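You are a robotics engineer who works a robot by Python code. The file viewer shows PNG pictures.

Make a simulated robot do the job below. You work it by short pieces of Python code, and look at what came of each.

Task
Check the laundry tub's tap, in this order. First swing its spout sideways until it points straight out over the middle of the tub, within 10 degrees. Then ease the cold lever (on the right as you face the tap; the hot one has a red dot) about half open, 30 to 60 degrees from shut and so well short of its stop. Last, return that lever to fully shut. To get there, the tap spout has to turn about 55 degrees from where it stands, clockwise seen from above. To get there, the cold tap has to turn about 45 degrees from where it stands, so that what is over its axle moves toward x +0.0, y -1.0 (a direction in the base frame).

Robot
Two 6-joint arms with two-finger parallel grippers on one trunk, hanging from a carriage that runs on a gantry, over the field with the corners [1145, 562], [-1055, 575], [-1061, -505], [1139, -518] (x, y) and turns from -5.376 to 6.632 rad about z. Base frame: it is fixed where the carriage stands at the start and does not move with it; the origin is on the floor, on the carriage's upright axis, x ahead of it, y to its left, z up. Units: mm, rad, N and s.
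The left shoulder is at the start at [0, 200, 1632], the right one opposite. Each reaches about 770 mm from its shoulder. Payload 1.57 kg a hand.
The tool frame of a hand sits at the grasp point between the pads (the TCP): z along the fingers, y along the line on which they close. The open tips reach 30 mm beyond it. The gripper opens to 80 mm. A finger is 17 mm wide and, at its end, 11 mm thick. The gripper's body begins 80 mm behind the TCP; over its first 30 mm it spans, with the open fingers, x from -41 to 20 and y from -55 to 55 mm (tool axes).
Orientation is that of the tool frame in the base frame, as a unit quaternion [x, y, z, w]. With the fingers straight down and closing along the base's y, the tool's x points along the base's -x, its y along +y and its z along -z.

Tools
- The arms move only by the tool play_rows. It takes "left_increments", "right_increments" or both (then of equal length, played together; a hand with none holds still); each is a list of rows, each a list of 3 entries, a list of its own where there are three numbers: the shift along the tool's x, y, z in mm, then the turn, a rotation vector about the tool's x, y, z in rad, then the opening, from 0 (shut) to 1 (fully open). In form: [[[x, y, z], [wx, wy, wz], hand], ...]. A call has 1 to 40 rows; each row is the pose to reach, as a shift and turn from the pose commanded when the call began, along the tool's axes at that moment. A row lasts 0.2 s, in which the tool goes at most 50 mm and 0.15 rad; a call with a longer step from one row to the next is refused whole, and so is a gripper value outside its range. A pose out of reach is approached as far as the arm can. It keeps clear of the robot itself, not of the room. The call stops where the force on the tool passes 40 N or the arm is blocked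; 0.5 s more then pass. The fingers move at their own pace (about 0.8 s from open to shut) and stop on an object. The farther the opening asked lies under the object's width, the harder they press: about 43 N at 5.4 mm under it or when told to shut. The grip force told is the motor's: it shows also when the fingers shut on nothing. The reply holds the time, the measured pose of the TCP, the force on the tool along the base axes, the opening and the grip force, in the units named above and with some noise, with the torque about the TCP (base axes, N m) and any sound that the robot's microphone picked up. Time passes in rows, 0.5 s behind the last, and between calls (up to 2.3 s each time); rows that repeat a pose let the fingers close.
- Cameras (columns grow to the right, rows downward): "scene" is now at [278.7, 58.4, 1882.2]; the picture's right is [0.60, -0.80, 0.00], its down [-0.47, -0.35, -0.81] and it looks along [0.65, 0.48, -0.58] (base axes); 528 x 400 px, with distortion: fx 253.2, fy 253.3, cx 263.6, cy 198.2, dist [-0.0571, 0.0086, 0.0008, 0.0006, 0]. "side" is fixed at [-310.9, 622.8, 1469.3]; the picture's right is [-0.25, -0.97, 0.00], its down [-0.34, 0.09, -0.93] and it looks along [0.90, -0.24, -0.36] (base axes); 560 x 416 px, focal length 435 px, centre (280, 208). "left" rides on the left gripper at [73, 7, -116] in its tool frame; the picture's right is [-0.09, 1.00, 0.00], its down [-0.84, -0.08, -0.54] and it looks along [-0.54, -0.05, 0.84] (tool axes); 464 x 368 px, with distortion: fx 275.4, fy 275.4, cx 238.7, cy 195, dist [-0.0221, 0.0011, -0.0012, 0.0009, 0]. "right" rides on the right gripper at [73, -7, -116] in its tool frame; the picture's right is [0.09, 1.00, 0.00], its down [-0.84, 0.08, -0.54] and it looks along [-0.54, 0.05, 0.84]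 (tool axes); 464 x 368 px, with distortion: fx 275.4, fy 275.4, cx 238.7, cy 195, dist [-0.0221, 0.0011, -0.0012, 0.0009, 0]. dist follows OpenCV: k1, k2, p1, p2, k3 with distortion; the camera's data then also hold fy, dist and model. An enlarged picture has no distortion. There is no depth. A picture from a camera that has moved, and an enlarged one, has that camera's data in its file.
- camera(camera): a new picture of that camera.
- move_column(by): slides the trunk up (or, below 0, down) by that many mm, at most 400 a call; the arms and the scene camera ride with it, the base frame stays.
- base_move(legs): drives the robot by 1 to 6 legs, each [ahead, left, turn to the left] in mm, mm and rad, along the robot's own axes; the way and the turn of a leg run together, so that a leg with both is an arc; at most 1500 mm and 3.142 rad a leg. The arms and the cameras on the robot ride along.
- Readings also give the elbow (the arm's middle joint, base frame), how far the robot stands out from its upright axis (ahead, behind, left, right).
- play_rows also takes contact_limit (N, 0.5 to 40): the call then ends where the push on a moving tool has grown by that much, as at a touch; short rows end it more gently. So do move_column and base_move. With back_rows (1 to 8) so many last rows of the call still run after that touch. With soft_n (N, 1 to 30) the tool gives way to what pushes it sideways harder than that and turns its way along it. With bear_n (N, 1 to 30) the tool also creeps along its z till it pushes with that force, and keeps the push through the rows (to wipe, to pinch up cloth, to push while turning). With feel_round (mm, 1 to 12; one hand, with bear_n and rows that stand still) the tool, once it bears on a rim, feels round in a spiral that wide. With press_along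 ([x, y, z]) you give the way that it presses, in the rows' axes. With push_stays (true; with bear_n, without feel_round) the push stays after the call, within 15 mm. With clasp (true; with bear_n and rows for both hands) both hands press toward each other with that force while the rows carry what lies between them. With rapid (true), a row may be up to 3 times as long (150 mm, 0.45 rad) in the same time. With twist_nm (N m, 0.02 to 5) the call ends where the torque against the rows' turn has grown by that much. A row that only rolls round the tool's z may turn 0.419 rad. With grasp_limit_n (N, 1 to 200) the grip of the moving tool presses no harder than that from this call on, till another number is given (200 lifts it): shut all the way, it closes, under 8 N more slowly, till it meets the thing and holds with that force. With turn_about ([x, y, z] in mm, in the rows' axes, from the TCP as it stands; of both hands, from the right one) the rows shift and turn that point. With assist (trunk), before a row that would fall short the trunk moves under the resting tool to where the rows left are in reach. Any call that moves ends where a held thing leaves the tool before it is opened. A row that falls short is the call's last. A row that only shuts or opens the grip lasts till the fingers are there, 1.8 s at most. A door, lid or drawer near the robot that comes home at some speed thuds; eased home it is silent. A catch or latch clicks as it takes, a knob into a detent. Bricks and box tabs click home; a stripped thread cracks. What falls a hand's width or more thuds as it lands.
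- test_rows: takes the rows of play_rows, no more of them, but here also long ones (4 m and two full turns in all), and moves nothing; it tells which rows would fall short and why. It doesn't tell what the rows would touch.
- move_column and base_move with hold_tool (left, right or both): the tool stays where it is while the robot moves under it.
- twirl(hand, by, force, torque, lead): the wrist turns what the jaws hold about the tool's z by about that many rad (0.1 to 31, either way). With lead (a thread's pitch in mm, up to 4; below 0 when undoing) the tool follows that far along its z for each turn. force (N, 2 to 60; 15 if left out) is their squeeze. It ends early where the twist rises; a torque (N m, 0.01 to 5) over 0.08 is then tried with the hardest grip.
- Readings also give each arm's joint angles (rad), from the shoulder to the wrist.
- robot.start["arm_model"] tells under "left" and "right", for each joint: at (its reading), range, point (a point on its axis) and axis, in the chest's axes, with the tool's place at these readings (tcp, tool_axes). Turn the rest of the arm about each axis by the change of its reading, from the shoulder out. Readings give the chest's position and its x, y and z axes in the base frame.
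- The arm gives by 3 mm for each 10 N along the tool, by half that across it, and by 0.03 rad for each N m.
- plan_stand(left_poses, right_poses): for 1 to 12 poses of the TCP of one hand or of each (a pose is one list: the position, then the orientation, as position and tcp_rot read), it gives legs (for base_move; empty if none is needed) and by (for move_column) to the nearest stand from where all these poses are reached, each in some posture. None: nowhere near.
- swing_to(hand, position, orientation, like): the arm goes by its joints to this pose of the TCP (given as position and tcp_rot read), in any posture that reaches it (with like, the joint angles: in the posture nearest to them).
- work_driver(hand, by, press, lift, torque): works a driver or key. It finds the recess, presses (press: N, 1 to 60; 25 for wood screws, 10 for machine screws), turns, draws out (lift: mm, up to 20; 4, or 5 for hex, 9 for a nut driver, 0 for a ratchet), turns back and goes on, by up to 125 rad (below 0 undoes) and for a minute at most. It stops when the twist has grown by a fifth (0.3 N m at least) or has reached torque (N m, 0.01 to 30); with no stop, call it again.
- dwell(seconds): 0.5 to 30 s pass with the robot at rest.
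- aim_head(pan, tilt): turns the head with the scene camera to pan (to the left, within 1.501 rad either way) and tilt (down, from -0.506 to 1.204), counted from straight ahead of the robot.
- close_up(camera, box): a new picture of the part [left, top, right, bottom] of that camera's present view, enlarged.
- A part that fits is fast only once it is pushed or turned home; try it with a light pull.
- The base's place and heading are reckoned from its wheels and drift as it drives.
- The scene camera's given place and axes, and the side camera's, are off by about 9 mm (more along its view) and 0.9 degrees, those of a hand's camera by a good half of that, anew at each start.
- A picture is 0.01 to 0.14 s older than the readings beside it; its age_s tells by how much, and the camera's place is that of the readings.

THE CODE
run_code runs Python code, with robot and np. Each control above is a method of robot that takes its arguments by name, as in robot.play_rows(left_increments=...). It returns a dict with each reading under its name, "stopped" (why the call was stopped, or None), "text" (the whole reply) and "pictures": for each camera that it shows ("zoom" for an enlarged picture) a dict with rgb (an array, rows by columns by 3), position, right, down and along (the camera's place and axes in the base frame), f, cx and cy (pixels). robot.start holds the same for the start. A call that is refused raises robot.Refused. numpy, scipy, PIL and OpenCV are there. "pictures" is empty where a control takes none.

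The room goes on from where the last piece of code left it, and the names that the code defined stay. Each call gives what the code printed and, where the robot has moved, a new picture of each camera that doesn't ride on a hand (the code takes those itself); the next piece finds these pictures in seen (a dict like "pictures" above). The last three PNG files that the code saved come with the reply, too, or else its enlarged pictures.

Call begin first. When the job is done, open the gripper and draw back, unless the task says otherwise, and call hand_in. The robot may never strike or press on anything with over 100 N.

Request:
begin()

```text
The code runs in /workdir/runs/start0.
time_s: 0.0
left_position: [229.8, 199.8, 999.3]
left_tcp_rot: [0.0, 0.969, 0.0, 0.247]
left_force: [0.8, 0.4, -0.3]
left_wrist_torque: [0.01, 0.03, -0.02]
left_finger_gap: 79.9
left_grasp_force: 0.1
left_joint angles: [0.0, -0.347, 0.0, 1.435, 0.0, -0.588, 0.0]
left_elbow: [-70.3, 199.6, 1336.4]
right_position: [273.6, 25.9, 1000.6]
right_tcp_rot: [0.001, 1.0, 0.0, 0.0]
right_force: [-0.3, -0.4, -0.6]
right_wrist_torque: [0.0, 0.04, -0.01]
right_finger_gap: 80.1
right_grasp_force: 0.1
right_joint angles: [-0.689, 0.527, 0.0, 0.433, 0.0, -0.96, 0.689]
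right_elbow: [139.0, -82.5, 1384.4]
trunk travel left (down, up): [-631.0, 5.0]
robot x, y, heading: [2.0, -0.5, -0.001]
stands out: [325.0, 132.0, 263.0, 288.0]
chest position: [0.4, 0.8, 1632.3]
chest axes: [[1.0, 0.0, 0.0], [0.0, 1.0, 0.0], [0.0, 0.0, 1.0]]
head pan, tilt: [0.639, 0.625]
at 0 s; pictures: scene, side
```

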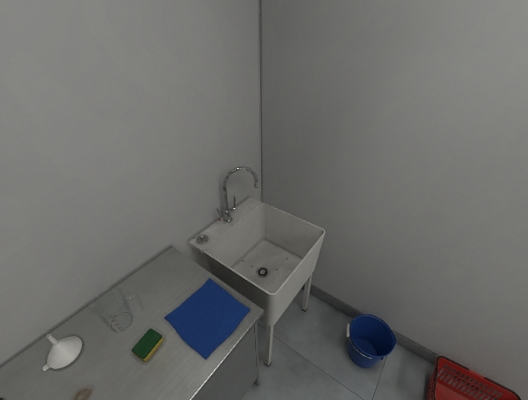

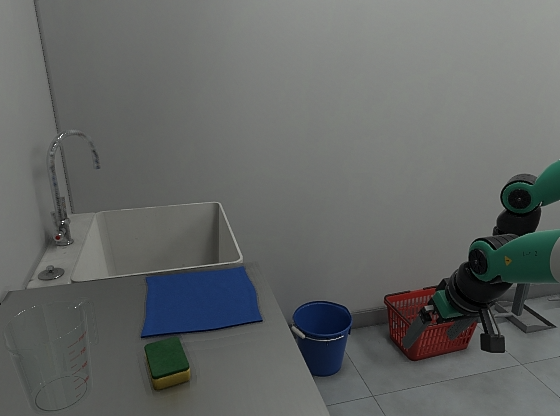

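```python
from PIL import Image
import json
def save(p,name,scale=1):
    im=Image.fromarray(p['rgb'])
    if scale!=1: im=im.resize((int(im.width*scale),int(im.height*scale)),Image.LANCZOS)
    im.save(name)
def meta(p): return {k:(np.round(v,4).tolist() if not isinstance(v,str) else v) for k,v in p.items() if k!='rgb'}
print(robot.start.keys())
print(robot.start['arm_model'])
for k,p in robot.start['pictures'].items(): print(k,meta(p))
z1=robot.close_up(camera='scene',box=[190,155,290,235])['pictures']['zoom']
z2=robot.close_up(camera='side',box=[0,115,180,275])['pictures']['zoom']
print(meta(z1),z1['rgb'].shape);print(meta(z2),z2['rgb'].shape)
```

```text
dict_keys(['stopped', 'text', 'time_s', 'left_position', 'left_tcp_rot', 'left_force', 'left_wrist_torque', 'left_finger_gap', 'left_grasp_force', 'left_joint angles', 'left_elbow', 'right_position', 'right_tcp_rot', 'right_force', 'right_wrist_torque', 'right_finger_gap', 'right_grasp_force', 'right_joint angles', 'right_elbow', 'trunk travel left (down, up)', 'robot x, y, heading', 'stands out', 'chest position', 'chest axes', 'head pan, tilt', 'pictures', 'arm_model'])
{'left': {'at': [-0.00017, -0.34662, 0.0, 1.43501, 0.00017, -0.58818, -0.00017], 'range': [[-1.8675, 1.8675], [-1.15192, 2.16421], [0.0, 0.0], [0.03491, 2.56563], [-2.86234, 2.86234], [-0.95993, 2.00713], [-3.00197, 3.00197]], 'point': [[0.0, 199.6, 95.2], [0.0, 199.6, 0.0], [-30.9, 199.6, -85.4], [-71.5, 199.6, -296.2], [-20.3, 199.6, -360.7], [121.3, 199.6, -434.9], [154.9, 199.5, -496.3]], 'axis': [[0.0, 0.0, 1.0], [-0.0001, -1.0, 0.0], [0.0, 0.0, 0.0], [-0.0001, -1.0, 0.0], [-0.8859, 0.0001, 0.4639], [0.0, -1.0, 0.0002], [-0.4796, 0.0002, 0.8775]], 'slides': [False, False, False, False, False, False, False], 'tcp': [229.2, 199.5, -632.3], 'tool_axes':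 [[-0.8775, 0.0001, -0.4796], [0.0002, 1.0, -0.0001], [0.4796, -0.0002, -0.8775]]}, 'right': {'at': [-0.68923, 0.52761, 0.0, 0.43249, 0.0, -0.95993, 0.68941], 'range': [[-1.8675, 1.8675], [-1.15192, 2.16421], [0.0, 0.0], [0.03491, 2.56563], [-2.86234, 2.86234], [-0.95993, 2.00713], [-3.00197, 3.00197]], 'point': [[0.0, -199.6, 95.2], [0.0, -199.6, 0.0], [35.3, -170.5, -78.5], [140.0, -84.2, -244.9], [172.7, -57.2, -315.4], [273.8, 26.1, -407.1], [273.8, 26.1, -477.1]], 'axis': [[0.0, 0.0, -1.0], [0.636, -0.7717, 0.0], [0.0, 0.0, 0.0], [0.636, -0.7717, 0.0], [0.6322, 0.521, -0.5735], [0.636, -0.7717, 0.0], [0.0001, 0.0001, -1.0]], 'slides': [False, False, False, False, False, False, False], 'tcp': [273.8, 26.1, -632.1], 'tool_axes': [[-1.0, 0.0, -0.0001], [0.0, 1.0, 0.0001], [0.0001, 0.0001, -1.0]]}}
scene {'position': [278.7, 58.4, 1882.2], 'right': [0.5967, -0.8025, 0.0], 'down': [-0.4695, -0.3491, -0.811], 'along': [0.6508, 0.4839, -0.585], 'f': 253.2, 'cx': 263.6, 'cy': 198.2, 'fy': 253.3, 'dist': [-0.0571, 0.0086, 0.0008, 0.0006, 0.0], 'model': 'radial', 'age_s': 0.029}
right {'position': [201.0, 19.8, 1117.5], 'right': [-0.0915, 0.9959, -0.0006], 'down': [0.8362, 0.0772, 0.543], 'along': [0.5408, 0.0491, -0.8397], 'f': 275.4, 'cx': 238.7, 'cy': 195.0, 'fy': 275.4, 'dist': [-0.0221, 0.0011, -0.0012, 0.0009, 0.0], 'model': 'radial', 'age_s': 0.035}
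left {'position': [111.1, 207.4, 1068.8], 'right': [0.0815, 0.9956, 0.0453], 'down': [0.4739, -0.0787, 0.877], 'along': [0.8768, -0.0501, -0.4783], 'f': 275.4, 'cx': 238.7, 'cy': 195.0, 'fy': 275.4, 'dist': [-0.0221, 0.0011, -0.0012, 0.0009, 0.0], 'model': 'radial', 'age_s': 0.027}
side {'position': [-310.9, 622.8, 1469.3], 'right': [-0.2523, -0.9677, 0.0], 'down': [-0.3442, 0.0897, -0.9346], 'along': [0.9044, -0.2358, -0.3557], 'f': 434.7, 'cx': 280.0, 'cy': 208.0, 'age_s': 0.096}
{'position': [278.7, 58.4, 1882.2], 'right': [0.5967, -0.8025, 0.0], 'down': [-0.4695, -0.3491, -0.811], 'along': [0.6508, 0.4839, -0.585], 'f': 1255.7, 'cx': 382.2, 'cy': 215.9, 'age_s': 0.029} (399, 528, 3)
{'position': [-310.9, 622.8, 1469.3], 'right': [-0.2523, -0.9677, 0.0], 'down': [-0.3442, 0.0897, -0.9346], 'along': [0.9044, -0.2358, -0.3557], 'f': 1130.2, 'cx': 728.0, 'cy': 241.8, 'age_s': 0.096} (416, 560, 3)
at 0 s; pictures: 002_zoom.png, 003_zoom.png
```

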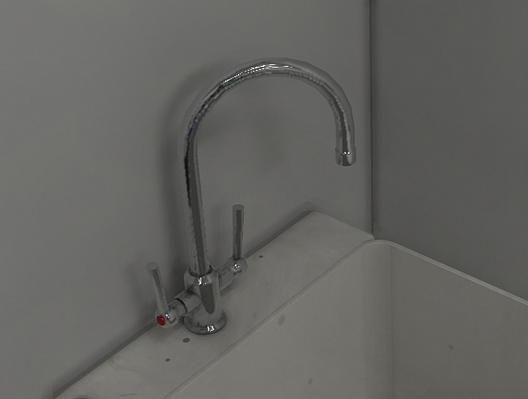

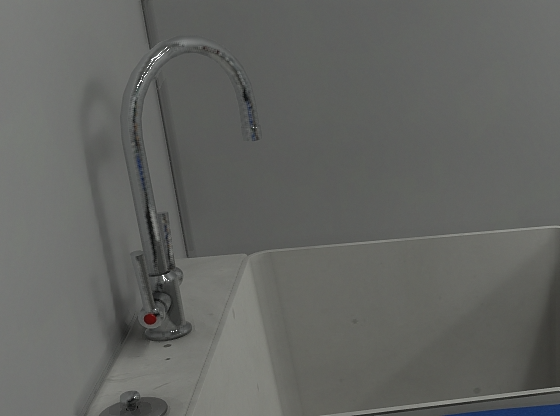

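```python
import cv2
from scipy.spatial.transform import Rotation as R
def ray(p,u,v):
    fx=p['f'];fy=p.get('fy',fx)
    if 'dist' in p and p['dist'] is not None:
        K=np.array([[fx,0,p['cx']],[0,fy,p['cy']],[0,0,1.]])
        x,y=cv2.undistortPoints(np.array([[[u,v]]],float),K,np.array(p['dist'],float))[0,0]
    else: x=(u-p['cx'])/fx;y=(v-p['cy'])/fy
    d=x*np.array(p['right'])+y*np.array(p['down'])+np.array(p['along'])
    return np.array(p['position'],float),d/np.linalg.norm(d)
def tri(*obs):
    A=np.zeros((3,3));b=np.zeros(3);rs=[ray(*o) for o in obs]
    for o,d in rs:
        M=np.eye(3)-np.outer(d,d);A+=M;b+=M@o
    X=np.linalg.solve(A,b)
    return X.round(1),[round(float(np.linalg.norm(np.cross(X-o,d))),1) for o,d in rs]
def proj(p,X):
    d=np.array(X,float)-np.array(p['position']);x=d@p['right'];y=d@p['down'];z=d@p['along']
    x/=z;y/=z
    if 'dist' in p:
        k1,k2,p1,p2,k3=p['dist'];r2=x*x+y*y;s=1+k1*r2+k2*r2*r2+k3*r2**3
        x,y=x*s+2*p1*x*y+p2*(r2+2*x*x),y*s+p1*(r2+2*y*y)+2*p2*x*y
    return np.array([p['cx']+p['f']*x,p['cy']+p.get('fy',p['f'])*y])
def onz(p,u,v,z):
    o,d=ray(p,u,v);return (o+d*(z-o[2])/d[2]).round(1)
for n,a,b in [('red',(161,320),(150,320)),('hot top',(152,266),(136,253)),('cold top',(238,207),(163,214)),('outlet',(346,163),(252,139)),('base',(205,322),(168,329)),('collar',(201,274),(160,272)),('corner',(374,238),(247,254))]:
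    print(n,tri((z1,*a),(z2,*b)))
s0=robot.start['pictures']['scene'];d0=robot.start['pictures']['side']
for n,a,b in [('far front corner',(325,230),(219,202)),('near front',(273,295),(243,261)),('plug',(202,238),(51,271)),('table corner',(263,310),(256,262))]:
    print(n,tri((s0,*a),(d0,*b)))
```

```text
red (array([1053.1,  974.9,  894. ]), [9.7, 9.7])
hot top (array([1049.3,  974.1,  980.8]), [10.4, 10.4])
cold top (array([1200.3,  974.3,  978.2]), [9.3, 9.3])
outlet (array([1280.2,  865.1, 1047.2]), [11.5, 11.5])
base (array([1120.4,  972.1,  849.2]), [12.6, 12.6])
collar (array([1120.1,  969.3,  927.4]), [11.7, 11.7])
corner (array([1401.9,  915.2,  838.5]), [12.4, 12.4])
far front corner (array([1397.6,  434.3,  844.6]), [6.8, 6.8])
near front (array([848.9, 431.3, 849.3]), [5.3, 5.3])
plug (array([903.2, 969.2, 857.8]), [9.8, 9.8])
table corner (array([741.8, 410. , 896.6]), [8.0, 8.0])
at 0 s; pictures: none, as the robot has not moved
```

```python
# wall corner: intersect the two vertical planes
def xy_int(a,b):
    o1,d1=ray(*a);o2,d2=ray(*b)
    t=np.linalg.solve(np.array([d1[:2],-d2[:2]]).T,(o2-o1)[:2]);return (o1+t[0]*d1)[:2].round()
print('corner',xy_int((z1,372,200),(z2,180,200)))
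print('skirting',onz(s0,400,346,0),onz(s0,330,304,0),onz(d0,370,325,0))
def show(r,keys=('stopped','left_position','left_tcp_rot','right_position','right_tcp_rot','robot x, y, heading','chest position','stands out')):
    for k in keys: print(k,r.get(k))
r=robot.base_move(legs=[[0,0,1.571],[100,-950,0]])
print(r['text'])
r=robot.aim_head(pan=-0.15,tilt=0.85)
```

```text
corner [1571. 1039.]
skirting [1505.5 -245.2    0. ] [1517.4  308.4    0. ] [1526.8 -374.1    0. ]
time_s: 8.8
left_position: [752.0, 325.7, 999.3]
left_tcp_rot: [-0.684, 0.686, 0.175, 0.175]
left_force: [0.3, 0.2, -0.4]
left_wrist_torque: [0.03, 0.0, 0.0]
left_finger_gap: 79.9
left_grasp_force: 0.1
left_joint angles: [0.0, -0.347, 0.0, 1.435, 0.0, -0.588, 0.0]
left_elbow: [750.2, 25.5, 1336.5]
right_position: [925.1, 369.9, 1000.6]
right_tcp_rot: [-0.706, 0.708, -0.001, 0.0]
right_force: [-0.1, 0.1, -0.5]
right_wrist_torque: [0.01, 0.03, 0.0]
right_finger_gap: 80.1
right_grasp_force: 0.0
right_joint angles: [-0.689, 0.527, 0.0, 0.433, 0.0, -0.96, 0.689]
right_elbow: [1034.4, 233.6, 1384.8]
trunk travel left (down, up): [-631.0, 5.0]
robot x, y, heading: [949.1, 98.7, 1.566]
stands out: [325.0, 132.0, 263.0, 288.0]
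chest position: [950.3, 95.9, 1632.0]
chest axes: [[0.0037, 1.0, 0.0], [-1.0, 0.0037, 0.0001], [0.0001, 0.0, 1.0]]
head pan, tilt: [0.639, 0.625]
at 10 s; pictures: scene, side
```

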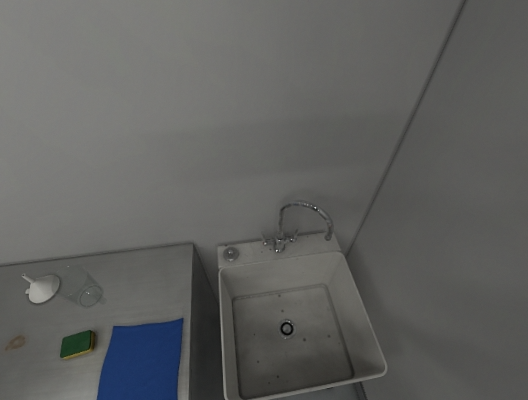

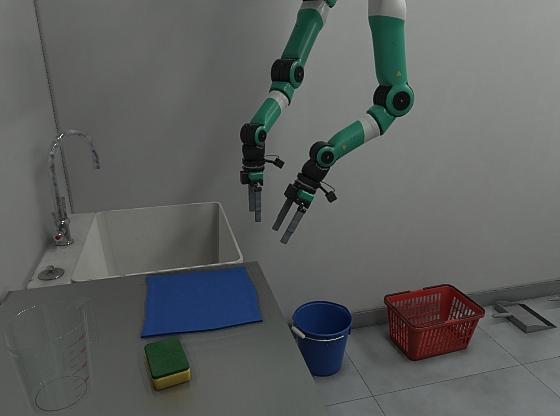

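```python
s1=seen['scene'];print(meta(s1))
z3=robot.close_up(camera='scene',box=[245,190,345,265])['pictures']['zoom']
z4=robot.close_up(camera='scene',box=[190,210,420,400])['pictures']['zoom']
print(meta(z3));print(meta(z4))
```

```text
{'position': [964.2, 381.5, 1861.4], 'right': [0.9883, -0.1528, 0.0], 'down': [-0.1147, -0.7421, -0.6604], 'along': [0.1009, 0.6527, -0.7509], 'f': 253.2, 'cx': 263.6, 'cy': 198.2, 'fy': 253.3, 'dist': [-0.0571, 0.0086, 0.0008, 0.0006, 0.0], 'model': 'radial', 'age_s': 0.037}
{'position': [964.2, 381.5, 1861.4], 'right': [0.9883, -0.1528, 0.0], 'down': [-0.1147, -0.7421, -0.6604], 'along': [0.1009, 0.6527, -0.7509], 'f': 1326.3, 'cx': 97.9, 'cy': 44.9, 'age_s': 0.037}
{'position': [964.2, 381.5, 1861.4], 'right': [0.9883, -0.1528, 0.0], 'down': [-0.1147, -0.7421, -0.6604], 'along': [0.1009, 0.6527, -0.7509], 'f': 504.1, 'cx': 176.3, 'cy': -23.7, 'age_s': 0.037}
at 10 s; pictures: 007_zoom.png, 008_zoom.png
```

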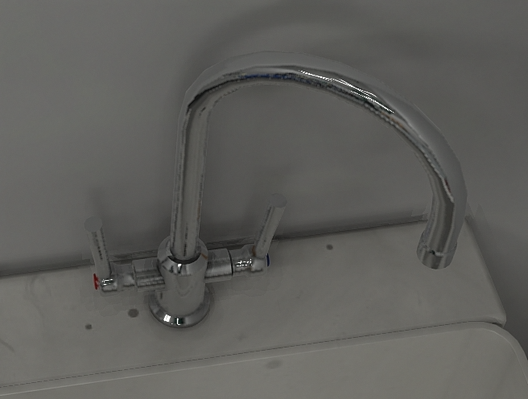

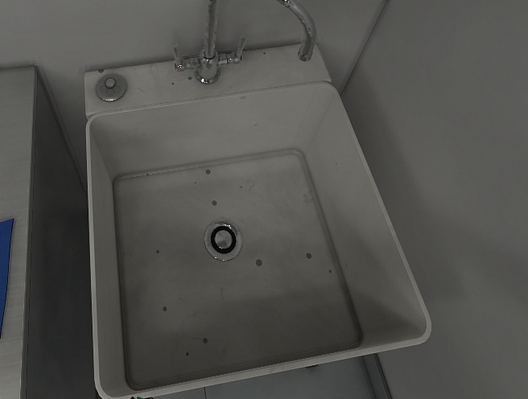

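```python
for n,a,b,c in [('red',(161,320),(150,320),(96,282)),('hot top',(152,266),(136,253),(93,224)),('cold top',(238,207),(163,214),(278,201)),('outlet',(346,163),(252,139),(434,259)),('base',(205,322),(168,329),(180,306)),('collar',(201,274),(160,272),(183,252))]:
    print(n,tri((z1,*a),(z2,*b),(z3,*c)),tri((z1,*a),(z3,*c)))
for n,uv in [('bl',(85,72)),('br',(316,42)),('fr',(434,338)),('inner bl',(87,117)),('inner br',(334,82)),('left',(95,380)),('front',(200,385))]:
    print(n,onz(z4,*uv,850))
print('drain',tri((z4,223,240),(s0,262,271)))
def quat(zdir,ydir):
    z=np.array(zdir,float);z/=np.linalg.norm(z);y=np.array(ydir,float);y-=z*(y@z);y/=np.linalg.norm(y);x=np.cross(y,z)
    return R.from_matrix(np.array([x,y,z]).T).as_quat()
```

```text
red (array([1052. ,  970.6,  893. ]), [5.9, 13.6, 8.0]) (array([1052.3,  966.8,  886.6]), [1.5, 1.5])
hot top (array([1049.5,  970.9,  979.1]), [7.1, 13.9, 7.2]) (array([1050.7,  968.9,  970.3]), [0.7, 0.7])
cold top (array([1200.8,  971.3,  976.5]), [6.2, 12.6, 6.9]) (array([1202.8,  970. ,  968. ]), [1.2, 1.2])
outlet (array([1281.2,  861.4, 1045.3]), [7.9, 15.4, 8.4]) (array([1285. ,  860.1, 1033.8]), [1.6, 1.6])
base (array([1123.6,  968. ,  845.2]), [8.1, 17.9, 11.6]) (array([1126.1,  966.7,  831.5]), [3.7, 3.7])
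collar (array([1123.6,  967.7,  924.2]), [9.0, 14.7, 6.9]) (array([1127.2,  969.7,  909.3]), [0.6, 0.6])
bl [ 848.9 1004.2  850. ]
br [1399.  1002.2  850. ]
fr [1396.8  416.3  850. ]
inner bl [849.4 892.6 850. ]
inner br [1403.2  892.4  850. ]
left [845.4 447.1 850. ]
front [1007.  416.  850.]
drain (array([1121.6,  690.2,  536.2]), [6.6, 6.6])
at 10 s; pictures: none, as the robot has not moved
```

```python
from scipy.optimize import least_squares
AM=robot.start['arm_model']
def fk(hand,q,chest,heading):
    m=AM[hand];Rm=np.eye(3);t=np.zeros(3);pts=[]
    for i in range(7):
        p=np.array(m['point'][i]);a=np.array(m['axis'][i])
        pts.append(Rm@p+t)
        if np.linalg.norm(a)<.5: continue
        Ri=R.from_rotvec(a/np.linalg.norm(a)*(q[i]-m['at'][i])).as_matrix()
        t=Rm@(p-Ri@p)+t;Rm=Rm@Ri
    C=R.from_euler('z',heading).as_matrix()
    return C@(Rm@np.array(m['tcp'])+t)+chest, C@Rm@np.array(m['tool_axes']).T, np.array(pts)@C.T+chest
print(fk('right',r['right_joint angles'],np.array(r['chest position']),1.567)[:2])
idx=[0,1,3,4,5,6]
def ik(hand,P,Q,chest,heading=np.pi/2,q0=None):
    rg=np.array(AM[hand]['range'])[idx];Rt=R.from_quat(Q)
    def f(x):
        q=np.zeros(7);q[idx]=x;p,M,_=fk(hand,q,chest,heading)
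        return np.r_[p-P,200*(R.from_matrix(M)*Rt.inv()).as_rotvec()]
    x0=np.array([0,0,1.4,0,0,0.]) if q0 is None else np.array(q0)[idx]
    s=least_squares(f,np.clip(x0,rg[:,0]+1e-3,rg[:,1]-1e-3),bounds=(rg[:,0],rg[:,1]))
    q=np.zeros(7);q[idx]=s.x
    return q,np.linalg.norm(s.fun)
def tq(az,pitch):
    a=np.radians(az);p=np.radians(pitch)
    z=[np.cos(a)*np.cos(p),np.sin(a)*np.cos(p),-np.sin(p)];y=[-np.sin(a),np.cos(a),0]
    return quat(z,y)
def rot_about(P,Q,c,axis,deg):
    Rr=R.from_rotvec(np.array(axis,float)*np.radians(deg))
    return Rr.apply(np.array(P)-c)+c,(Rr*R.from_quat(Q)).as_quat()
A=np.array([1125,968,890.])
for chest in ([1050,350,1550],[1100,350,1500],[1100,400,1450],[1100,300,1450],[1100,400,1550]):
    chest=np.array(chest,float);print(chest)
    for d in (0,-28,-56):
        P,Q=rot_about([1283,861,1065],tq(135,25),A,[0,0,1],d)
        q,e=ik('right',P,Q,chest);pts=fk('right',q,chest,np.pi/2)[2]
        print(' spout',d,q.round(2),round(e,1),pts[3].round(),pts[5].round())
    for d in (0,22,45):
        P,Q=rot_about([1201,968,955],tq(120,45),A,[1,0,0],d)
        q,e=ik('right',P,Q,chest);pts=fk('right',q,chest,np.pi/2)[2]
        print(' lever',d,q.round(2),round(e,1),pts[3].round(),pts[5].round())
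```

```text
(array([925.73184347, 369.69091729, 999.77203652]), array([[-3.61631521e-03, -9.99993466e-01,  7.99344959e-06],
       [-9.99993466e-01,  3.61632496e-03, -3.12203303e-05],
       [ 3.11912191e-05, -8.10630014e-06, -1.00000001e+00]]))
[1050.  350. 1550.]
 spout 0 [ 0.42  0.73  0.    0.17  1.41 -0.96 -2.11] 16.9 [1343.  557. 1346.] [1410.  706. 1174.]
 spout -28 [ 0.1   0.    0.    1.33  1.01 -0.42 -1.14] 0.0 [1253.  384. 1247.] [1274.  604. 1160.]
 spout -56 [-0.63  0.09  0.    1.23 -1.2  -0.79  1.5 ] 0.0 [1214.  399. 1251.] [1086.  577. 1160.]
 lever 0 [ 0.01  0.71  0.    0.25  0.86 -0.32 -1.21] 100.7 [1251.  573. 1342.] [1252.  747. 1181.]
 lever 22 [ 0.01  0.61  0.    0.25 -1.18  0.28  0.73] 94.8 [1252.  550. 1320.] [1254.  706. 1141.]
 lever 45 [ 0.02  0.5   0.    0.25 -0.59  0.49  0.04] 123.5 [1253.  525. 1301.] [1255.  662. 1106.]
[1100.  350. 1500.]
 spout 0 [ 0.3   0.42  0.    0.92  1.21 -0.96 -1.59] 18.2 [1345.  498. 1237.] [1410.  710. 1152.]
 spout -28 [-0.1  -0.04  0.    1.6   0.4  -0.47 -0.45] 0.0 [1297.  371. 1196.] [1274.  604. 1160.]
 spout -56 [-0.75  0.14  0.    1.37 -1.08 -0.96  1.33] 3.8 [1248.  406. 1205.] [1090.  577. 1158.]
 lever 0 [-0.08  0.77  0.    0.25  0.76 -0.33 -1.04] 70.2 [1281.  584. 1306.] [1267.  767. 1155.]
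 lever 22 [-0.08  0.65  0.    0.25  2.07 -0.25 -2.45] 61.3 [1282.  559. 1279.] [1269.  722. 1106.]
 lever 45 [-0.09  0.53  0.    0.25 -0.43  0.51 -0.05] 90.6 [1283.  532. 1256.] [1270.  673. 1066.]
[1100.  400. 1450.]
 spout 0 [ 0.29  0.12  0.    1.51  1.07 -0.96 -1.29] 43.0 [1319.  467. 1153.] [1386.  694. 1134.]
 spout -28 [-0.12 -0.21  0.    1.98  0.26 -0.66 -0.28] 0.0 [1303.  369. 1147.] [1274.  604. 1160.]
 spout -56 [-0.79 -0.07  0.    1.75 -1.01 -0.96  1.18] 31.7 [1290.  410. 1146.] [1122.  577. 1140.]
 lever 0 [-0.05  0.8   0.    0.25  0.82 -0.45 -1.12] 3.6 [1288.  640. 1262.] [1279.  827. 1116.]
 lever 22 [-0.05  0.52  0.    0.48  1.91 -0.33 -2.29] 0.0 [1290.  578. 1203.] [1281.  756. 1046.]
 lever 45 [-0.08  0.47  0.    0.25 -0.41  0.7  -0.1 ] 34.9 [1286.  568. 1196.] [1276.  698.  998.]
[1100.  300. 1450.]
 spout 0 [ 0.27  0.62  0.    0.78  1.19 -0.96 -1.52] 18.5 [1353.  495. 1222.] [1413.  713. 1148.]
 spout -28 [-0.08  0.12  0.    1.63  0.32 -0.64 -0.35] 0.0 [1294.  368. 1153.] [1274.  604. 1160.]
 spout -56 [-0.65  0.26  0.    1.41 -0.95 -0.96  1.11] 4.3 [1233.  388. 1166.] [1090.  577. 1157.]
 lever 0 [-0.07  0.87  0.    0.25  0.63 -0.38 -0.9 ] 80.0 [1281.  553. 1281.] [1266.  750. 1149.]
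 lever 22 [-0.08  0.76  0.    0.25  1.74 -0.22 -2.11] 63.1 [1282.  532. 1253.] [1268.  712. 1099.]
 lever 45 [-0.08  0.64  0.    0.25 -0.51  0.45  0.03] 85.0 [1283.  506. 1226.] [1269.  667. 1052.]
[1100.  400. 1550.]
 spout 0 [ 0.34  0.3   0.    0.91  1.27 -0.96 -1.75] 16.6 [1340.  514. 1270.] [1409.  710. 1156.]
 spout -28 [-0.12 -0.16  0.    1.5   0.63 -0.26 -0.69] 0.0 [1302.  385. 1246.] [1274.  604. 1160.]
 spout -56 [-0.85  0.06  0.    1.25 -1.21 -0.96  1.6 ] 7.6 [1260.  434. 1250.] [1095.  578. 1158.]
 lever 0 [-0.09  0.67  0.    0.25  0.93 -0.28 -1.23] 67.4 [1281.  613. 1332.] [1267.  778. 1163.]
 lever 22 [-0.09  0.54  0.    0.25 -0.83  0.29  0.43] 66.7 [1282.  584. 1308.] [1269.  728. 1119.]
 lever 45 [-0.1   0.43  0.    0.25 -0.38  0.55 -0.12] 101.8 [1283.  557. 1289.] [1270.  679. 1086.]
at 10 s; pictures: none, as the robot has not moved
```

```python
import itertools,time
def path_margin(hand,poses,chest,q0=None):
    rg=np.array(AM[hand]['range']);qs=[];q=q0
    for P,Q in poses:
        q,e=ik(hand,P,Q,chest,q0=q)
        if e>0.5: return -1,None
        qs.append(q)
    qs=np.array(qs)
    m=np.minimum(qs-rg[:,0],rg[:,1]-qs)[:,idx].min()
    m=min(m,qs[:,3].min()-0.4,np.abs(qs[:,5]).min())
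    return m,qs
t0=time.time();res=[]
for cx,cy,cz in itertools.product([1000,1075,1130],[430,500],[1400,1500,1600]):
    ch=np.array([cx,cy,cz],float)
    for az,p in [(120,10),(120,25),(135,10),(135,-5)]:
        m,qs=path_margin('right',[rot_about([1283,861,1065],tq(az,p),A,[0,0,1],d) for d in (0,-19,-38,-56)],ch,[0,0,0,1.2,0,.5,0])
        if m>0: res.append((round(m,2),cx,cy,cz,az,p,qs[[0,-1]].round(2).tolist()))
for x in sorted(res,reverse=True)[:8]: print(x)
res=[]
for cx,cy,cz in itertools.product([1075,1130],[480,520,555],[1320,1370,1420,1460]):
    ch=np.array([cx,cy,cz],float)
    for az,p in [(115,25),(115,35),(115,45)]:
        m,qs=path_margin('right',[rot_about([1201,968,955],tq(az,p),A,[1,0,0],d) for d in (0,15,30,45)],ch,[0,0,0,1.2,0,.5,0])
        if m>0: res.append((round(m,2),cx,cy,cz,az,p,qs[[0,-1]].round(2).tolist()))
for x in sorted(res,reverse=True)[:12]: print(x)
print(time.time()-t0)
z=robot.close_up(camera='side',box=[220,110,360,250])
```

```text
(np.float64(0.58), 1075, 500, 1500, 135, 10, [[0.68, 0.04, 0.0, 1.27, -1.71, 1.42, 1.32], [-1.27, -0.17, 0.0, 1.48, 1.71, 1.42, -1.34]])
(np.float64(0.52), 1075, 500, 1400, 135, -5, [[0.69, -0.01, 0.0, 1.5, -1.48, 1.48, 1.49], [-1.28, -0.21, 0.0, 1.71, 1.48, 1.48, -1.49]])
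(np.float64(0.46), 1130, 500, 1400, 135, -5, [[0.51, -0.11, 0.0, 1.61, -1.46, 1.3, 1.47], [-1.34, -0.04, 0.0, 1.53, 1.48, 1.54, -1.49]])
(np.float64(0.45), 1000, 500, 1500, 120, 10, [[0.85, 0.02, 0.0, 1.29, -1.69, 1.34, 1.34], [-1.14, -0.21, 0.0, 1.52, 1.75, 1.55, -1.31]])
(np.float64(0.42), 1130, 500, 1500, 135, -5, [[0.51, 0.06, 0.0, 0.95, -1.34, 1.38, 0.97], [-1.34, 0.15, 0.0, 0.82, 1.48, 1.59, -0.97]])
(np.float64(0.38), 1075, 430, 1400, 135, -5, [[0.55, 0.19, 0.0, 1.25, -1.45, 1.35, 1.42], [-0.99, -0.11, 0.0, 1.61, 1.45, 1.19, -1.46]])
(np.float64(0.36), 1075, 500, 1500, 135, -5, [[0.69, 0.19, 0.0, 0.76, -1.44, 1.54, 0.95], [-1.28, -0.05, 0.0, 1.08, 1.45, 1.53, -1.02]])
(np.float64(0.36), 1000, 500, 1500, 135, 10, [[0.87, 0.24, 0.0, 0.99, -1.76, 1.59, 1.22], [-1.1, -0.38, 0.0, 1.65, 1.66, 1.25, -1.3]])
(np.float64(0.19), 1130, 555, 1320, 115, 25, [[-0.18, -0.12, 0.0, 1.98, 0.33, -0.77, -0.35], [-0.25, -0.16, 0.0, 1.23, -0.22, 0.81, -0.12]])
(np.float64(0.13), 1130, 555, 1420, 115, 35, [[-0.2, -0.06, 0.0, 1.64, 0.32, -0.66, -0.39], [-0.31, 0.08, 0.0, 0.53, -0.05, 1.08, -0.28]])
(np.float64(0.1), 1130, 555, 1370, 115, 35, [[-0.2, -0.06, 0.0, 1.85, 0.25, -0.86, -0.3], [-0.31, -0.15, 0.0, 1.15, -0.07, 0.7, -0.25]])
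(np.float64(0.07), 1130, 555, 1460, 115, 45, [[-0.22, 0.03, 0.0, 1.5, 0.22, -0.76, -0.31], [-0.38, 0.11, 0.0, 0.47, 0.1, 0.95, -0.36]])
(np.float64(0.05), 1075, 520, 1320, 115, 25, [[0.05, -0.02, 0.0, 1.87, 0.59, -0.86, -0.63], [0.06, -0.06, 0.0, 1.13, 2.56, -0.91, -2.93]])
(np.float64(0.04), 1075, 555, 1320, 115, 25, [[0.06, -0.13, 0.0, 1.99, 0.59, -0.87, -0.63], [0.07, -0.17, 0.0, 1.24, 2.54, -0.92, -2.92]])
(np.float64(0.03), 1075, 480, 1320, 115, 25, [[0.04, 0.11, 0.0, 1.71, 0.6, -0.84, -0.64], [0.05, 0.09, 0.0, 0.95, 2.58, -0.93, -2.96]])
(np.float64(0.02), 1130, 555, 1420, 115, 45, [[-0.22, 0.02, 0.0, 1.68, 0.19, -0.93, -0.26], [-0.38, -0.12, 0.0, 1.04, 0.14, 0.61, -0.41]])
(np.float64(0.01), 1075, 555, 1370, 115, 35, [[0.02, -0.08, 0.0, 1.87, 0.46, -0.94, -0.56], [0.03, -0.18, 0.0, 1.17, 2.59, -0.79, -2.99]])
(np.float64(0.01), 1075, 520, 1370, 115, 35, [[0.02, 0.04, 0.0, 1.74, 0.46, -0.92, -0.57], [0.02, -0.06, 0.0, 1.06, 2.6, -0.78, -2.99]])
15.755110740661621
at 10 s; pictures: 009_zoom.png
```

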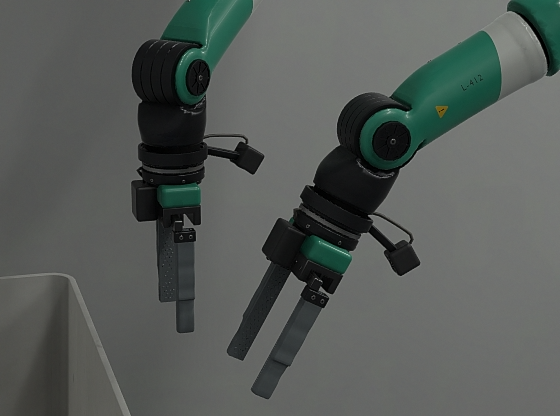

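```python
S={'r':r}
def upd(r): S['r']=r;return r
def cur(h): return np.array(S['r'][h+'_position'],float),np.array(S['r'][h+'_tcp_rot'],float)
def chest():
    r=S['r'];ax=np.array(r['chest axes']);return np.array(r['chest position']),np.arctan2(ax[0][1],ax[0][0])
def rows_for(h,poses,op,base=None):
    P0,Q0=base if base else cur(h);R0=R.from_quat(Q0)
    ops=op if hasattr(op,'__len__') else [op]*len(poses)
    return [[R0.inv().apply(np.array(P)-P0).tolist(),(R0.inv()*R.from_quat(Q)).as_rotvec().tolist(),float(o)] for (P,Q),o in zip(poses,ops)]
def line(a,b,step=25,astep=0.08,n=None):
    (P0,Q0),(P1,Q1)=a,b;R0=R.from_quat(Q0);w=(R0.inv()*R.from_quat(Q1)).as_rotvec();P0=np.array(P0,float);P1=np.array(P1,float)
    if n is None: n=max(1,int(np.ceil(max(np.linalg.norm(P1-P0)/step,np.linalg.norm(w)/astep))))
    return [(P0+(P1-P0)*k/n,(R0*R.from_rotvec(w*k/n)).as_quat()) for k in range(1,n+1)]
def brief(r,h='right'):
    print('t',r['time_s'],'stopped',r['stopped'])
    for k in ('position','tcp_rot','force','wrist_torque','finger_gap','grasp_force','joint angles'): print('  ',h,k,r[h+'_'+k])
    print('   chest',r['chest position'],r['robot x, y, heading'],[ (k,r[k]) for k in r if 'sound' in k or 'heard' in k])
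def play(h,poses,op,**kw):
    r=upd(robot.play_rows(**{h+'_increments':rows_for(h,poses,op)},**kw));brief(r,h);return r
def test(h,poses,op=1):
    t=robot.test_rows(**{h+'_increments':rows_for(h,poses,op)});print(t['text']);return t
ch,hd=chest()
pl,Ml,ptl=fk('left',[0,-0.85,0,2.25,0,-0.3,0],ch,hd);print(pl,ptl.round())
pr,Mr,ptr=fk('right',[0,-0.75,0,2.3,0,-0.45,0],ch,hd);print(pr,ptr.round())
L=line(cur('left'),(pl,R.from_matrix(Ml).as_quat()),n=18);Rr=line(cur('right'),(pr,R.from_matrix(Mr).as_quat()),n=18)
t=robot.test_rows(left_increments=rows_for('left',L,1),right_increments=rows_for('right',Rr,1));print(t['text'])
```

```text
[ 751.85650212  317.65424989 1232.08434819] [[ 751.   97. 1727.]
 [ 751.   97. 1632.]
 [ 751.   28. 1572.]
 [ 750. -109. 1407.]
 [ 751.  -40. 1361.]
 [ 751.  117. 1334.]
 [ 751.  180. 1302.]]
[1151.09468999  347.97709    1247.11904621] [[1150.   95. 1727.]
 [1150.   95. 1632.]
 [1150.   33. 1566.]
 [1150.  -87. 1388.]
 [1150.  -12. 1353.]
 [1150.  147. 1349.]
 [1151.  210. 1317.]]
right hand would fall short: row 1, 2, 3, 4, 5, 6, 7, 8, 9, 10, 11, 12, 13, 14, 15, 16, 17, 18 (row 1: joint 5 at its end (1 is at the shoulder); short by 19.0 mm and 0.052 rad; another posture of the arm reaches the last pose; with assist the robot looks for a place from which the rows are in reach)
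at 10 s; pictures: scene, side
```

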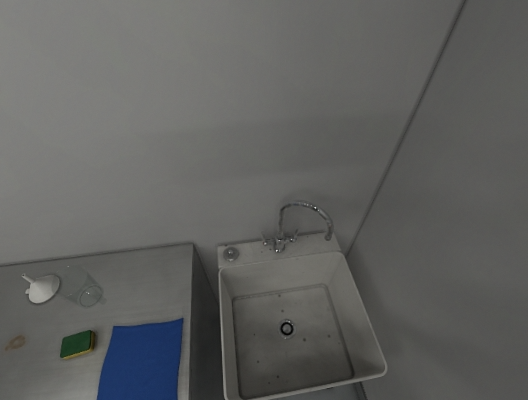

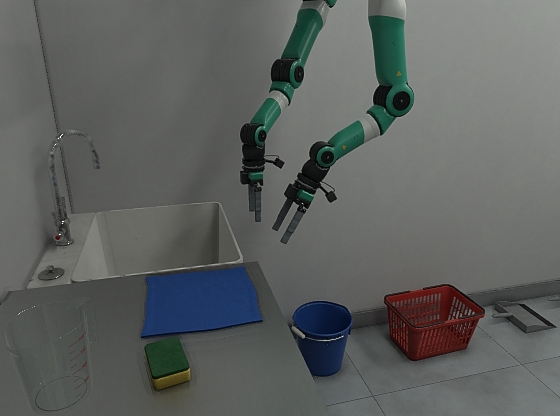

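```python
def jpath(h,q1,n):
    ch,hd=chest();q0=np.array(S['r'][h+'_joint angles']);out=[]
    for k in range(1,n+1):
        p,M,_=fk(h,q0+(np.array(q1)-q0)*k/n,ch,hd);out.append((p,R.from_matrix(M).as_quat()))
    return out
qL=[0,-0.85,0,2.25,0,-0.3,0];qR=[0,-0.75,0,2.3,0,-0.45,0]
L=jpath('left',qL,22);Rr=jpath('right',qR,22)
print(np.array([p for p,_ in Rr])[::3].round());print(np.array([p for p,_ in L])[::3].round())
t=robot.test_rows(left_increments=rows_for('left',L,1),right_increments=rows_for('right',Rr,1));print(t['text'])
if 'short' not in t['text'] or 'no row' in t['text'].lower():
    r=upd(robot.play_rows(left_increments=rows_for('left',L,1),right_increments=rows_for('right',Rr,1)));brief(r,'left');brief(r)
```

```text
[[ 934.  377.  995.]
 [ 962.  395.  989.]
 [ 994.  405.  997.]
 [1028.  407. 1020.]
 [1063.  402. 1057.]
 [1095.  389. 1108.]
 [1125.  371. 1172.]
 [1151.  348. 1247.]]
[[ 752.  326. 1007.]
 [ 752.  327. 1031.]
 [ 752.  328. 1059.]
 [ 752.  327. 1089.]
 [ 752.  326. 1121.]
 [ 752.  324. 1156.]
 [ 752.  321. 1193.]
 [ 752.  318. 1232.]]
every row is in reach
t 15.3 stopped None
   left position [751.5, 318.5, 1232.0]
   left tcp_rot [-0.602, 0.604, 0.369, 0.371]
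   left force [0.2, 0.3, 0.2]
   left wrist_torque [-0.03, 0.02, 0.01]
   left finger_gap 79.9
   left grasp_force 0.1
   left joint angles [0.016, -0.846, 0.0, 2.251, 0.058, -0.305, -0.063]
   chest [950.6, 95.9, 1632.0] [949.3, 98.8, 1.566] []
t 15.3 stopped None
   right position [1151.6, 346.6, 1245.8]
   right tcp_rot [-0.6, 0.605, 0.369, 0.371]
   right force [0.3, 0.5, -0.4]
   right wrist_torque [0.0, -0.02, -0.03]
   right finger_gap 80.1
   right grasp_force 0.0
   right joint angles [0.014, -0.752, 0.0, 2.295, 0.028, -0.442, -0.03]
   chest [950.6, 95.9, 1632.0] [949.3, 98.8, 1.566] []
at 15 s; pictures: scene, side
```

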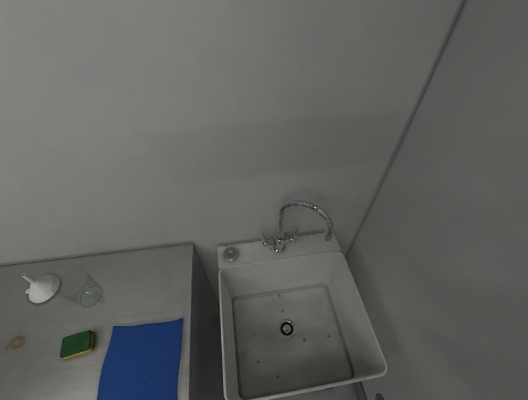

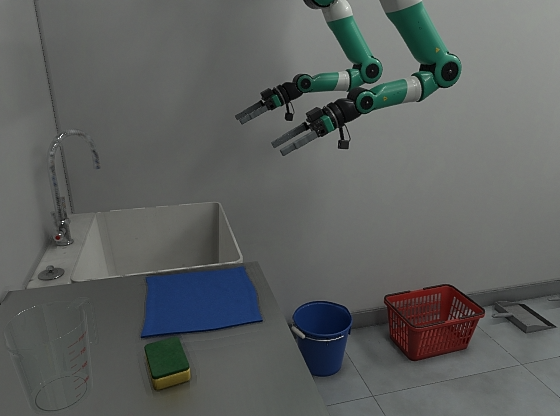

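```python
def path_eval(hand,poses,ch,hd,seeds):
    best=None;rg=np.array(AM[hand]['range'])
    for q in seeds:
        qs=[];ok=True
        for P,Q in poses:
            q,e=ik(hand,P,Q,ch,hd,q0=q)
            if e>0.5: ok=False;break
            qs.append(q)
        if not ok: continue
        qs=np.array(qs)
        m=min(np.minimum(qs-rg[:,0],rg[:,1]-qs)[:,idx].min(),qs[:,3].min()-0.4)
        st=np.abs(np.diff(qs,axis=0)).max()
        if best is None or m-st>best[0]-best[1]: best=(m,st,qs)
    return best
t0=time.time();res=[]
for cx,cy,cz in itertools.product([1075,1130],[380,450],[1400,1480]):
    ch=np.array([cx,cy,cz],float)
    for az,p in [(125,0),(135,0),(135,10)]:
        b=path_eval('right',[rot_about([1283,861,1065],tq(az,p),A,[0,0,1],d) for d in np.linspace(0,-56,9)],ch,np.pi/2,[[.5,0,0,1.3,-1.4,1.2,1.3]])
        if b: res.append((round(b[0]-b[1],2),round(b[0],2),round(b[1],2),cx,cy,cz,az,p,b[2][[0,4,-1]].round(2).tolist()))
for x in sorted(res,reverse=True)[:6]: print(x)
print(time.time()-t0)
res=[]
for cx,cy,cz,h in itertools.product([1060,1125],[555],[1350,1400,1450],[90,105,120]):
    ch=np.array([cx,cy,cz],float)
    for az,p in [(118,20),(118,32),(128,30)]:
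        b=path_eval('right',[rot_about([1201,968,955],tq(az,p),A,[1,0,0],d) for d in np.linspace(0,48,9)],ch,np.radians(h),[[0,0,0,1.3,-1.4,.6,1.3]])
        if b: res.append((round(b[0]-b[1],2),round(b[0],2),round(b[1],2),cx,cy,cz,h,az,p,b[2][[0,4,-1]].round(2).tolist()))
for x in sorted(res,reverse=True)[:10]: print(x)
print(time.time()-t0)
```

```text
(np.float64(-0.38), np.float64(0.63), np.float64(1.02), 1130, 450, 1480, 135, 0, [[0.42, 0.12, 0.0, 1.07, -1.43, 1.23, 1.17], [-0.35, -0.32, 0.0, 1.52, 0.15, 0.38, -0.14], [-1.17, 0.1, 0.0, 1.1, 1.49, 1.37, -1.19]])
(np.float64(-0.5), np.float64(0.46), np.float64(0.96), 1130, 450, 1480, 125, 0, [[0.35, -0.01, 0.0, 1.23, -1.34, 1.0, 1.15], [-0.61, -0.29, 0.0, 1.49, 0.98, 0.6, -0.89], [-1.18, 0.26, 0.0, 0.87, 1.56, 1.55, -1.13]])
(np.float64(-0.58), np.float64(0.53), np.float64(1.12), 1075, 450, 1480, 125, 0, [[0.55, 0.08, 0.0, 1.12, -1.41, 1.19, 1.17], [-0.26, -0.36, 0.0, 1.54, 0.34, 0.41, -0.32], [-1.1, 0.06, 0.0, 1.15, 1.53, 1.47, -1.21]])
(np.float64(-0.58), np.float64(0.31), np.float64(0.89), 1075, 380, 1480, 125, 0, [[0.43, 0.36, 0.0, 0.71, -1.3, 1.12, 1.0], [-0.17, -0.15, 0.0, 1.38, 0.13, 0.35, -0.12], [-0.89, 0.21, 0.0, 0.95, 1.44, 1.28, -1.14]])
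(np.float64(-0.67), np.float64(0.51), np.float64(1.18), 1075, 450, 1480, 135, 0, [[0.59, 0.23, 0.0, 0.91, -1.49, 1.39, 1.14], [0.04, -0.35, 0.0, 1.54, -0.76, 0.5, 0.69], [-1.07, -0.08, 0.0, 1.31, 1.46, 1.28, -1.21]])
(np.float64(-0.78), np.float64(0.12), np.float64(0.91), 1130, 380, 1480, 125, 0, [[0.27, 0.26, 0.0, 0.87, -1.23, 0.96, 1.02], [-0.42, -0.1, 0.0, 1.32, 0.74, 0.45, -0.69], [-0.99, 0.46, 0.0, 0.52, 1.45, 1.39, -0.97]])
4.959997177124023
(np.float64(0.36), np.float64(0.59), np.float64(0.23), 1060, 555, 1350, 105, 128, 30, [[0.58, -0.17, 0.0, 1.97, -2.26, 1.21, 2.1], [0.69, -0.33, 0.0, 1.77, -1.7, 0.99, 1.28], [0.76, -0.23, 0.0, 1.25, -1.14, 1.25, 0.41]])
(np.float64(0.29), np.float64(0.56), np.float64(0.26), 1060, 555, 1350, 90, 128, 30, [[0.23, -0.01, 0.0, 1.81, -2.3, 1.14, 2.15], [0.3, -0.18, 0.0, 1.65, -1.72, 0.86, 1.34], [0.33, -0.09, 0.0, 1.12, -1.03, 1.12, 0.36]])
(np.float64(0.27), np.float64(0.47), np.float64(0.2), 1060, 555, 1350, 120, 128, 30, [[1.03, -0.29, 0.0, 2.08, -2.18, 1.34, 1.97], [1.24, -0.42, 0.0, 1.83, -1.71, 1.27, 1.2], [1.37, -0.31, 0.0, 1.3, -1.34, 1.54, 0.49]])
(np.float64(0.23), np.float64(0.53), np.float64(0.3), 1125, 555, 1400, 120, 128, 30, [[0.67, -0.35, 0.0, 1.91, -2.24, 0.92, 2.0], [0.75, -0.44, 0.0, 1.62, -1.43, 0.79, 0.93], [0.81, -0.24, 0.0, 0.93, -0.89, 1.29, 0.04]])
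(np.float64(0.17), np.float64(0.44), np.float64(0.27), 1060, 555, 1400, 120, 118, 32, [[0.9, -0.37, 0.0, 1.95, -2.26, 1.0, 2.0], [1.12, -0.45, 0.0, 1.62, -1.53, 0.99, 1.01], [1.26, -0.2, 0.0, 0.84, -1.12, 1.5, 0.22]])
(np.float64(0.15), np.float64(0.44), np.float64(0.29), 1125, 555, 1350, 120, 128, 30, [[0.67, -0.36, 0.0, 2.13, -2.34, 1.06, 2.19], [0.75, -0.52, 0.0, 1.88, -1.62, 0.78, 1.21], [0.81, -0.41, 0.0, 1.36, -0.97, 1.13, 0.26]])
(np.float64(0.15), np.float64(0.4), np.float64(0.25), 1060, 555, 1400, 120, 128, 30, [[1.03, -0.28, 0.0, 1.86, -2.13, 1.23, 1.79], [1.24, -0.36, 0.0, 1.56, -1.65, 1.25, 0.99], [1.37, -0.14, 0.0, 0.84, -1.34, 1.6, 0.21]])
(np.float64(0.15), np.float64(0.4), np.float64(0.25), 1060, 555, 1350, 120, 118, 32, [[0.9, -0.38, 0.0, 2.17, -2.35, 1.14, 2.18], [1.12, -0.52, 0.0, 1.88, -1.65, 1.0, 1.25], [1.26, -0.38, 0.0, 1.31, -1.15, 1.38, 0.48]])
(np.float64(0.13), np.float64(0.37), np.float64(0.24), 1060, 555, 1350, 120, 118, 20, [[1.01, -0.42, 0.0, 2.01, -2.0, 1.03, 1.82], [1.19, -0.44, 0.0, 1.63, -1.37, 1.17, 0.96], [1.21, -0.18, 0.0, 0.89, -1.03, 1.64, 0.26]])
(np.float64(0.11), np.float64(0.4), np.float64(0.29), 1060, 555, 1350, 105, 118, 20, [[0.53, -0.29, 0.0, 1.93, -2.11, 0.85, 1.99], [0.6, -0.34, 0.0, 1.57, -1.23, 0.86, 0.9], [0.61, -0.08, 0.0, 0.8, -0.77, 1.46, 0.13]])
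16.167905807495117
at 15 s; pictures: none, as the robot has not moved
```

```python
L=jpath('left',[0.6,-0.85,0,2.3,0,-0.3,0],10);test('left',L);play('left',L,1)
r=upd(robot.base_move(legs=[[340,-165,0.004]]));brief(r)
ch,hd=chest()
Pv=np.array([1290,700,1200.]);Qv=tq(112,50)
q,e=ik('right',Pv,Qv,ch,hd,q0=S['r']['right_joint angles']);print(q,e)
c1=robot.camera(camera='right')['pictures']['right'];save(c1,'c1.png',2)
```

```text
every row is in reach
t 17.7 stopped None
   left position [622.4, 286.3, 1253.8]
   left tcp_rot [0.742, -0.394, -0.478, -0.255]
   left force [-0.4, -0.4, 0.1]
   left wrist_torque [0.01, -0.02, 0.03]
   left finger_gap 79.9
   left grasp_force 0.0
   left joint angles [0.642, -0.85, 0.0, 2.307, 0.134, -0.312, -0.143]
   chest [950.6, 95.9, 1632.0] [949.3, 98.8, 1.566] []
t 20.2 stopped None
   right position [1318.3, 691.5, 1246.5]
   right tcp_rot [0.603, -0.602, -0.371, -0.37]
   right force [0.0, 1.0, 0.4]
   right wrist_torque [-0.03, 0.0, -0.01]
   right finger_gap 80.1
   right grasp_force 0.0
   right joint angles [0.009, -0.752, 0.0, 2.293, 0.017, -0.438, -0.017]
   chest [1116.3, 437.9, 1631.9] [1118.5, 437.7, 1.574] []
[ 0.10301228 -0.55683673  0.          2.24054613  0.32453338 -0.95993
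 -0.54302131] 25.558512892612647
at 20 s; pictures: scene, side, c1.png
```

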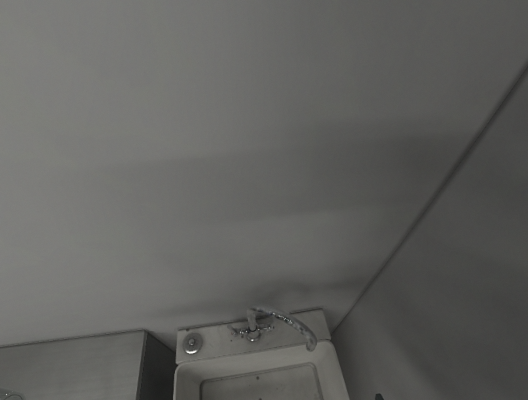

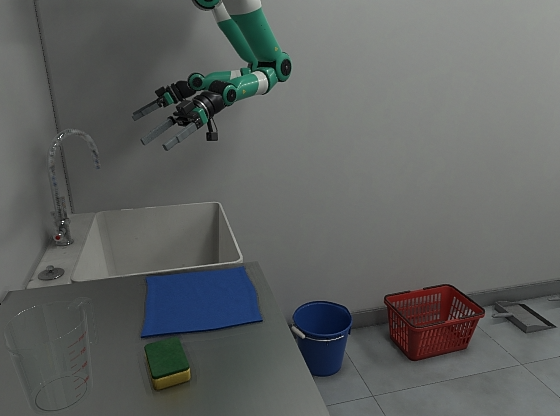

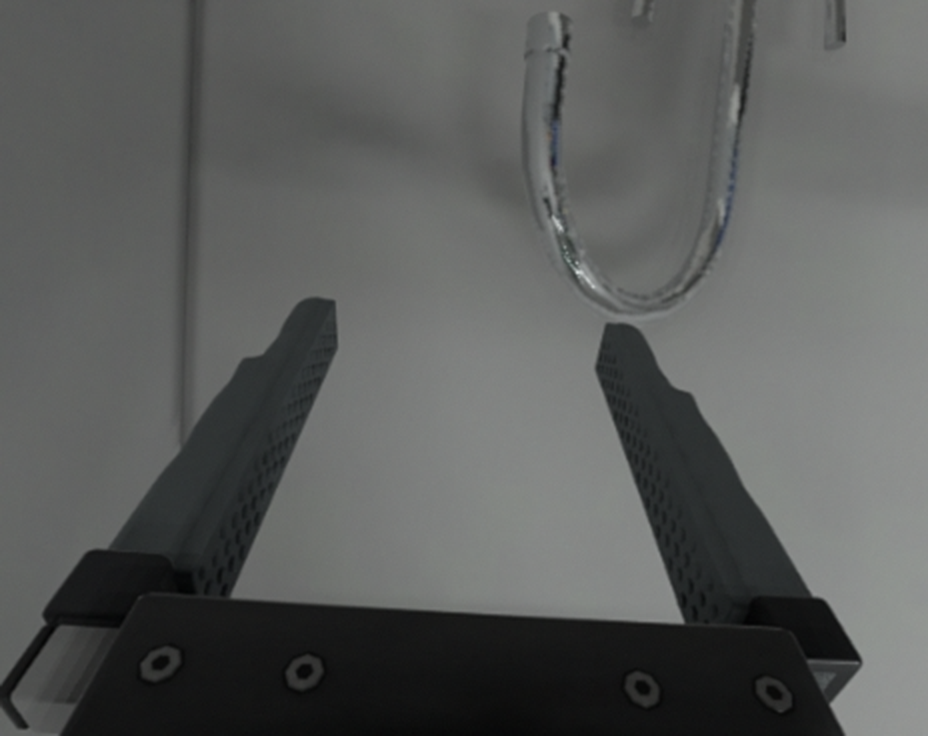

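```python
r=upd(robot.aim_head(pan=0,tilt=1.2))
sp=robot.camera(camera='scene')['pictures']['scene'];print(meta(sp))
def box(p,X,w,h):
    u,v=proj(p,X);return [int(u-w/2),int(v-h/2),int(u+w/2),int(v+h/2)]
z5=robot.close_up(camera='scene',box=box(sp,[1170,920,1000],150,114))['pictures']['zoom'];save(z5,'z5.png',1.5)
r=upd(robot.move_column(by=-130));brief(r)
p=line(cur('right'),([1300,740,1060],tq(105,35)));test('right',p);play('right',p,1)
c2=robot.camera(camera='right')['pictures']['right'];save(c2,'c2.png',2)
p=line(cur('right'),([1150,730,1060],tq(88,35)));test('right',p);play('right',p,1)
c3=robot.camera(camera='right')['pictures']['right'];save(c3,'c3.png',2)
```

```text
{'position': [1116.8, 699.6, 1835.4], 'right': [1.0, 0.0032, 0.0], 'down': [0.0029, -0.9318, -0.363], 'along': [-0.0011, 0.363, -0.9318], 'f': 253.2, 'cx': 263.6, 'cy': 198.2, 'fy': 253.3, 'dist': [-0.0571, 0.0086, 0.0008, 0.0006, 0.0], 'model': 'radial', 'age_s': 0.04}
t 23.6 stopped None
   right position [1317.3, 691.5, 1114.9]
   right tcp_rot [0.603, -0.602, -0.371, -0.37]
   right force [0.9, -0.7, 0.0]
   right wrist_torque [-0.02, 0.02, -0.03]
   right finger_gap 80.1
   right grasp_force 0.0
   right joint angles [0.009, -0.754, 0.0, 2.297, 0.017, -0.442, -0.017]
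   chest [1117.7, 439.3, 1502.3] [1118.7, 438.1, 1.574] []
every row is in reach
t 25.2 stopped None
   right position [1300.1, 739.4, 1061.2]
   right tcp_rot [0.705, -0.54, -0.364, -0.28]
   right force [1.2, 0.2, 0.2]
   right wrist_torque [0.02, 0.01, -0.01]
   right finger_gap 80.1
   right grasp_force 0.1
   right joint angles [0.258, -0.478, 0.0, 2.08, 0.595, -0.806, -0.757]
   chest [1117.7, 439.3, 1502.3] [1118.7, 438.1, 1.574] []
right hand would fall short: row 6, 7 (row 6: joint 5 at its end (1 is at the shoulder); short by 22.0 mm and 0.052 rad; another posture of the arm reaches the last pose; with assist the robot looks for a place from which the rows are in reach)
t 26.7 stopped None
   right position [1192.9, 733.9, 1058.3]
   right tcp_rot [0.641, -0.61, -0.339, -0.319]
   right force [0.2, 0.6, -0.3]
   right wrist_torque [-0.02, -0.01, 0.0]
   right finger_gap 80.1
   right grasp_force 0.0
   right joint angles [-0.803, -0.374, 0.0, 1.997, -0.756, -0.96, 0.984]
   chest [1117.7, 439.3, 1502.3] [1118.7, 438.1, 1.574] []
at 27 s; pictures: scene, side, z5.png, c2.png, c3.png
```

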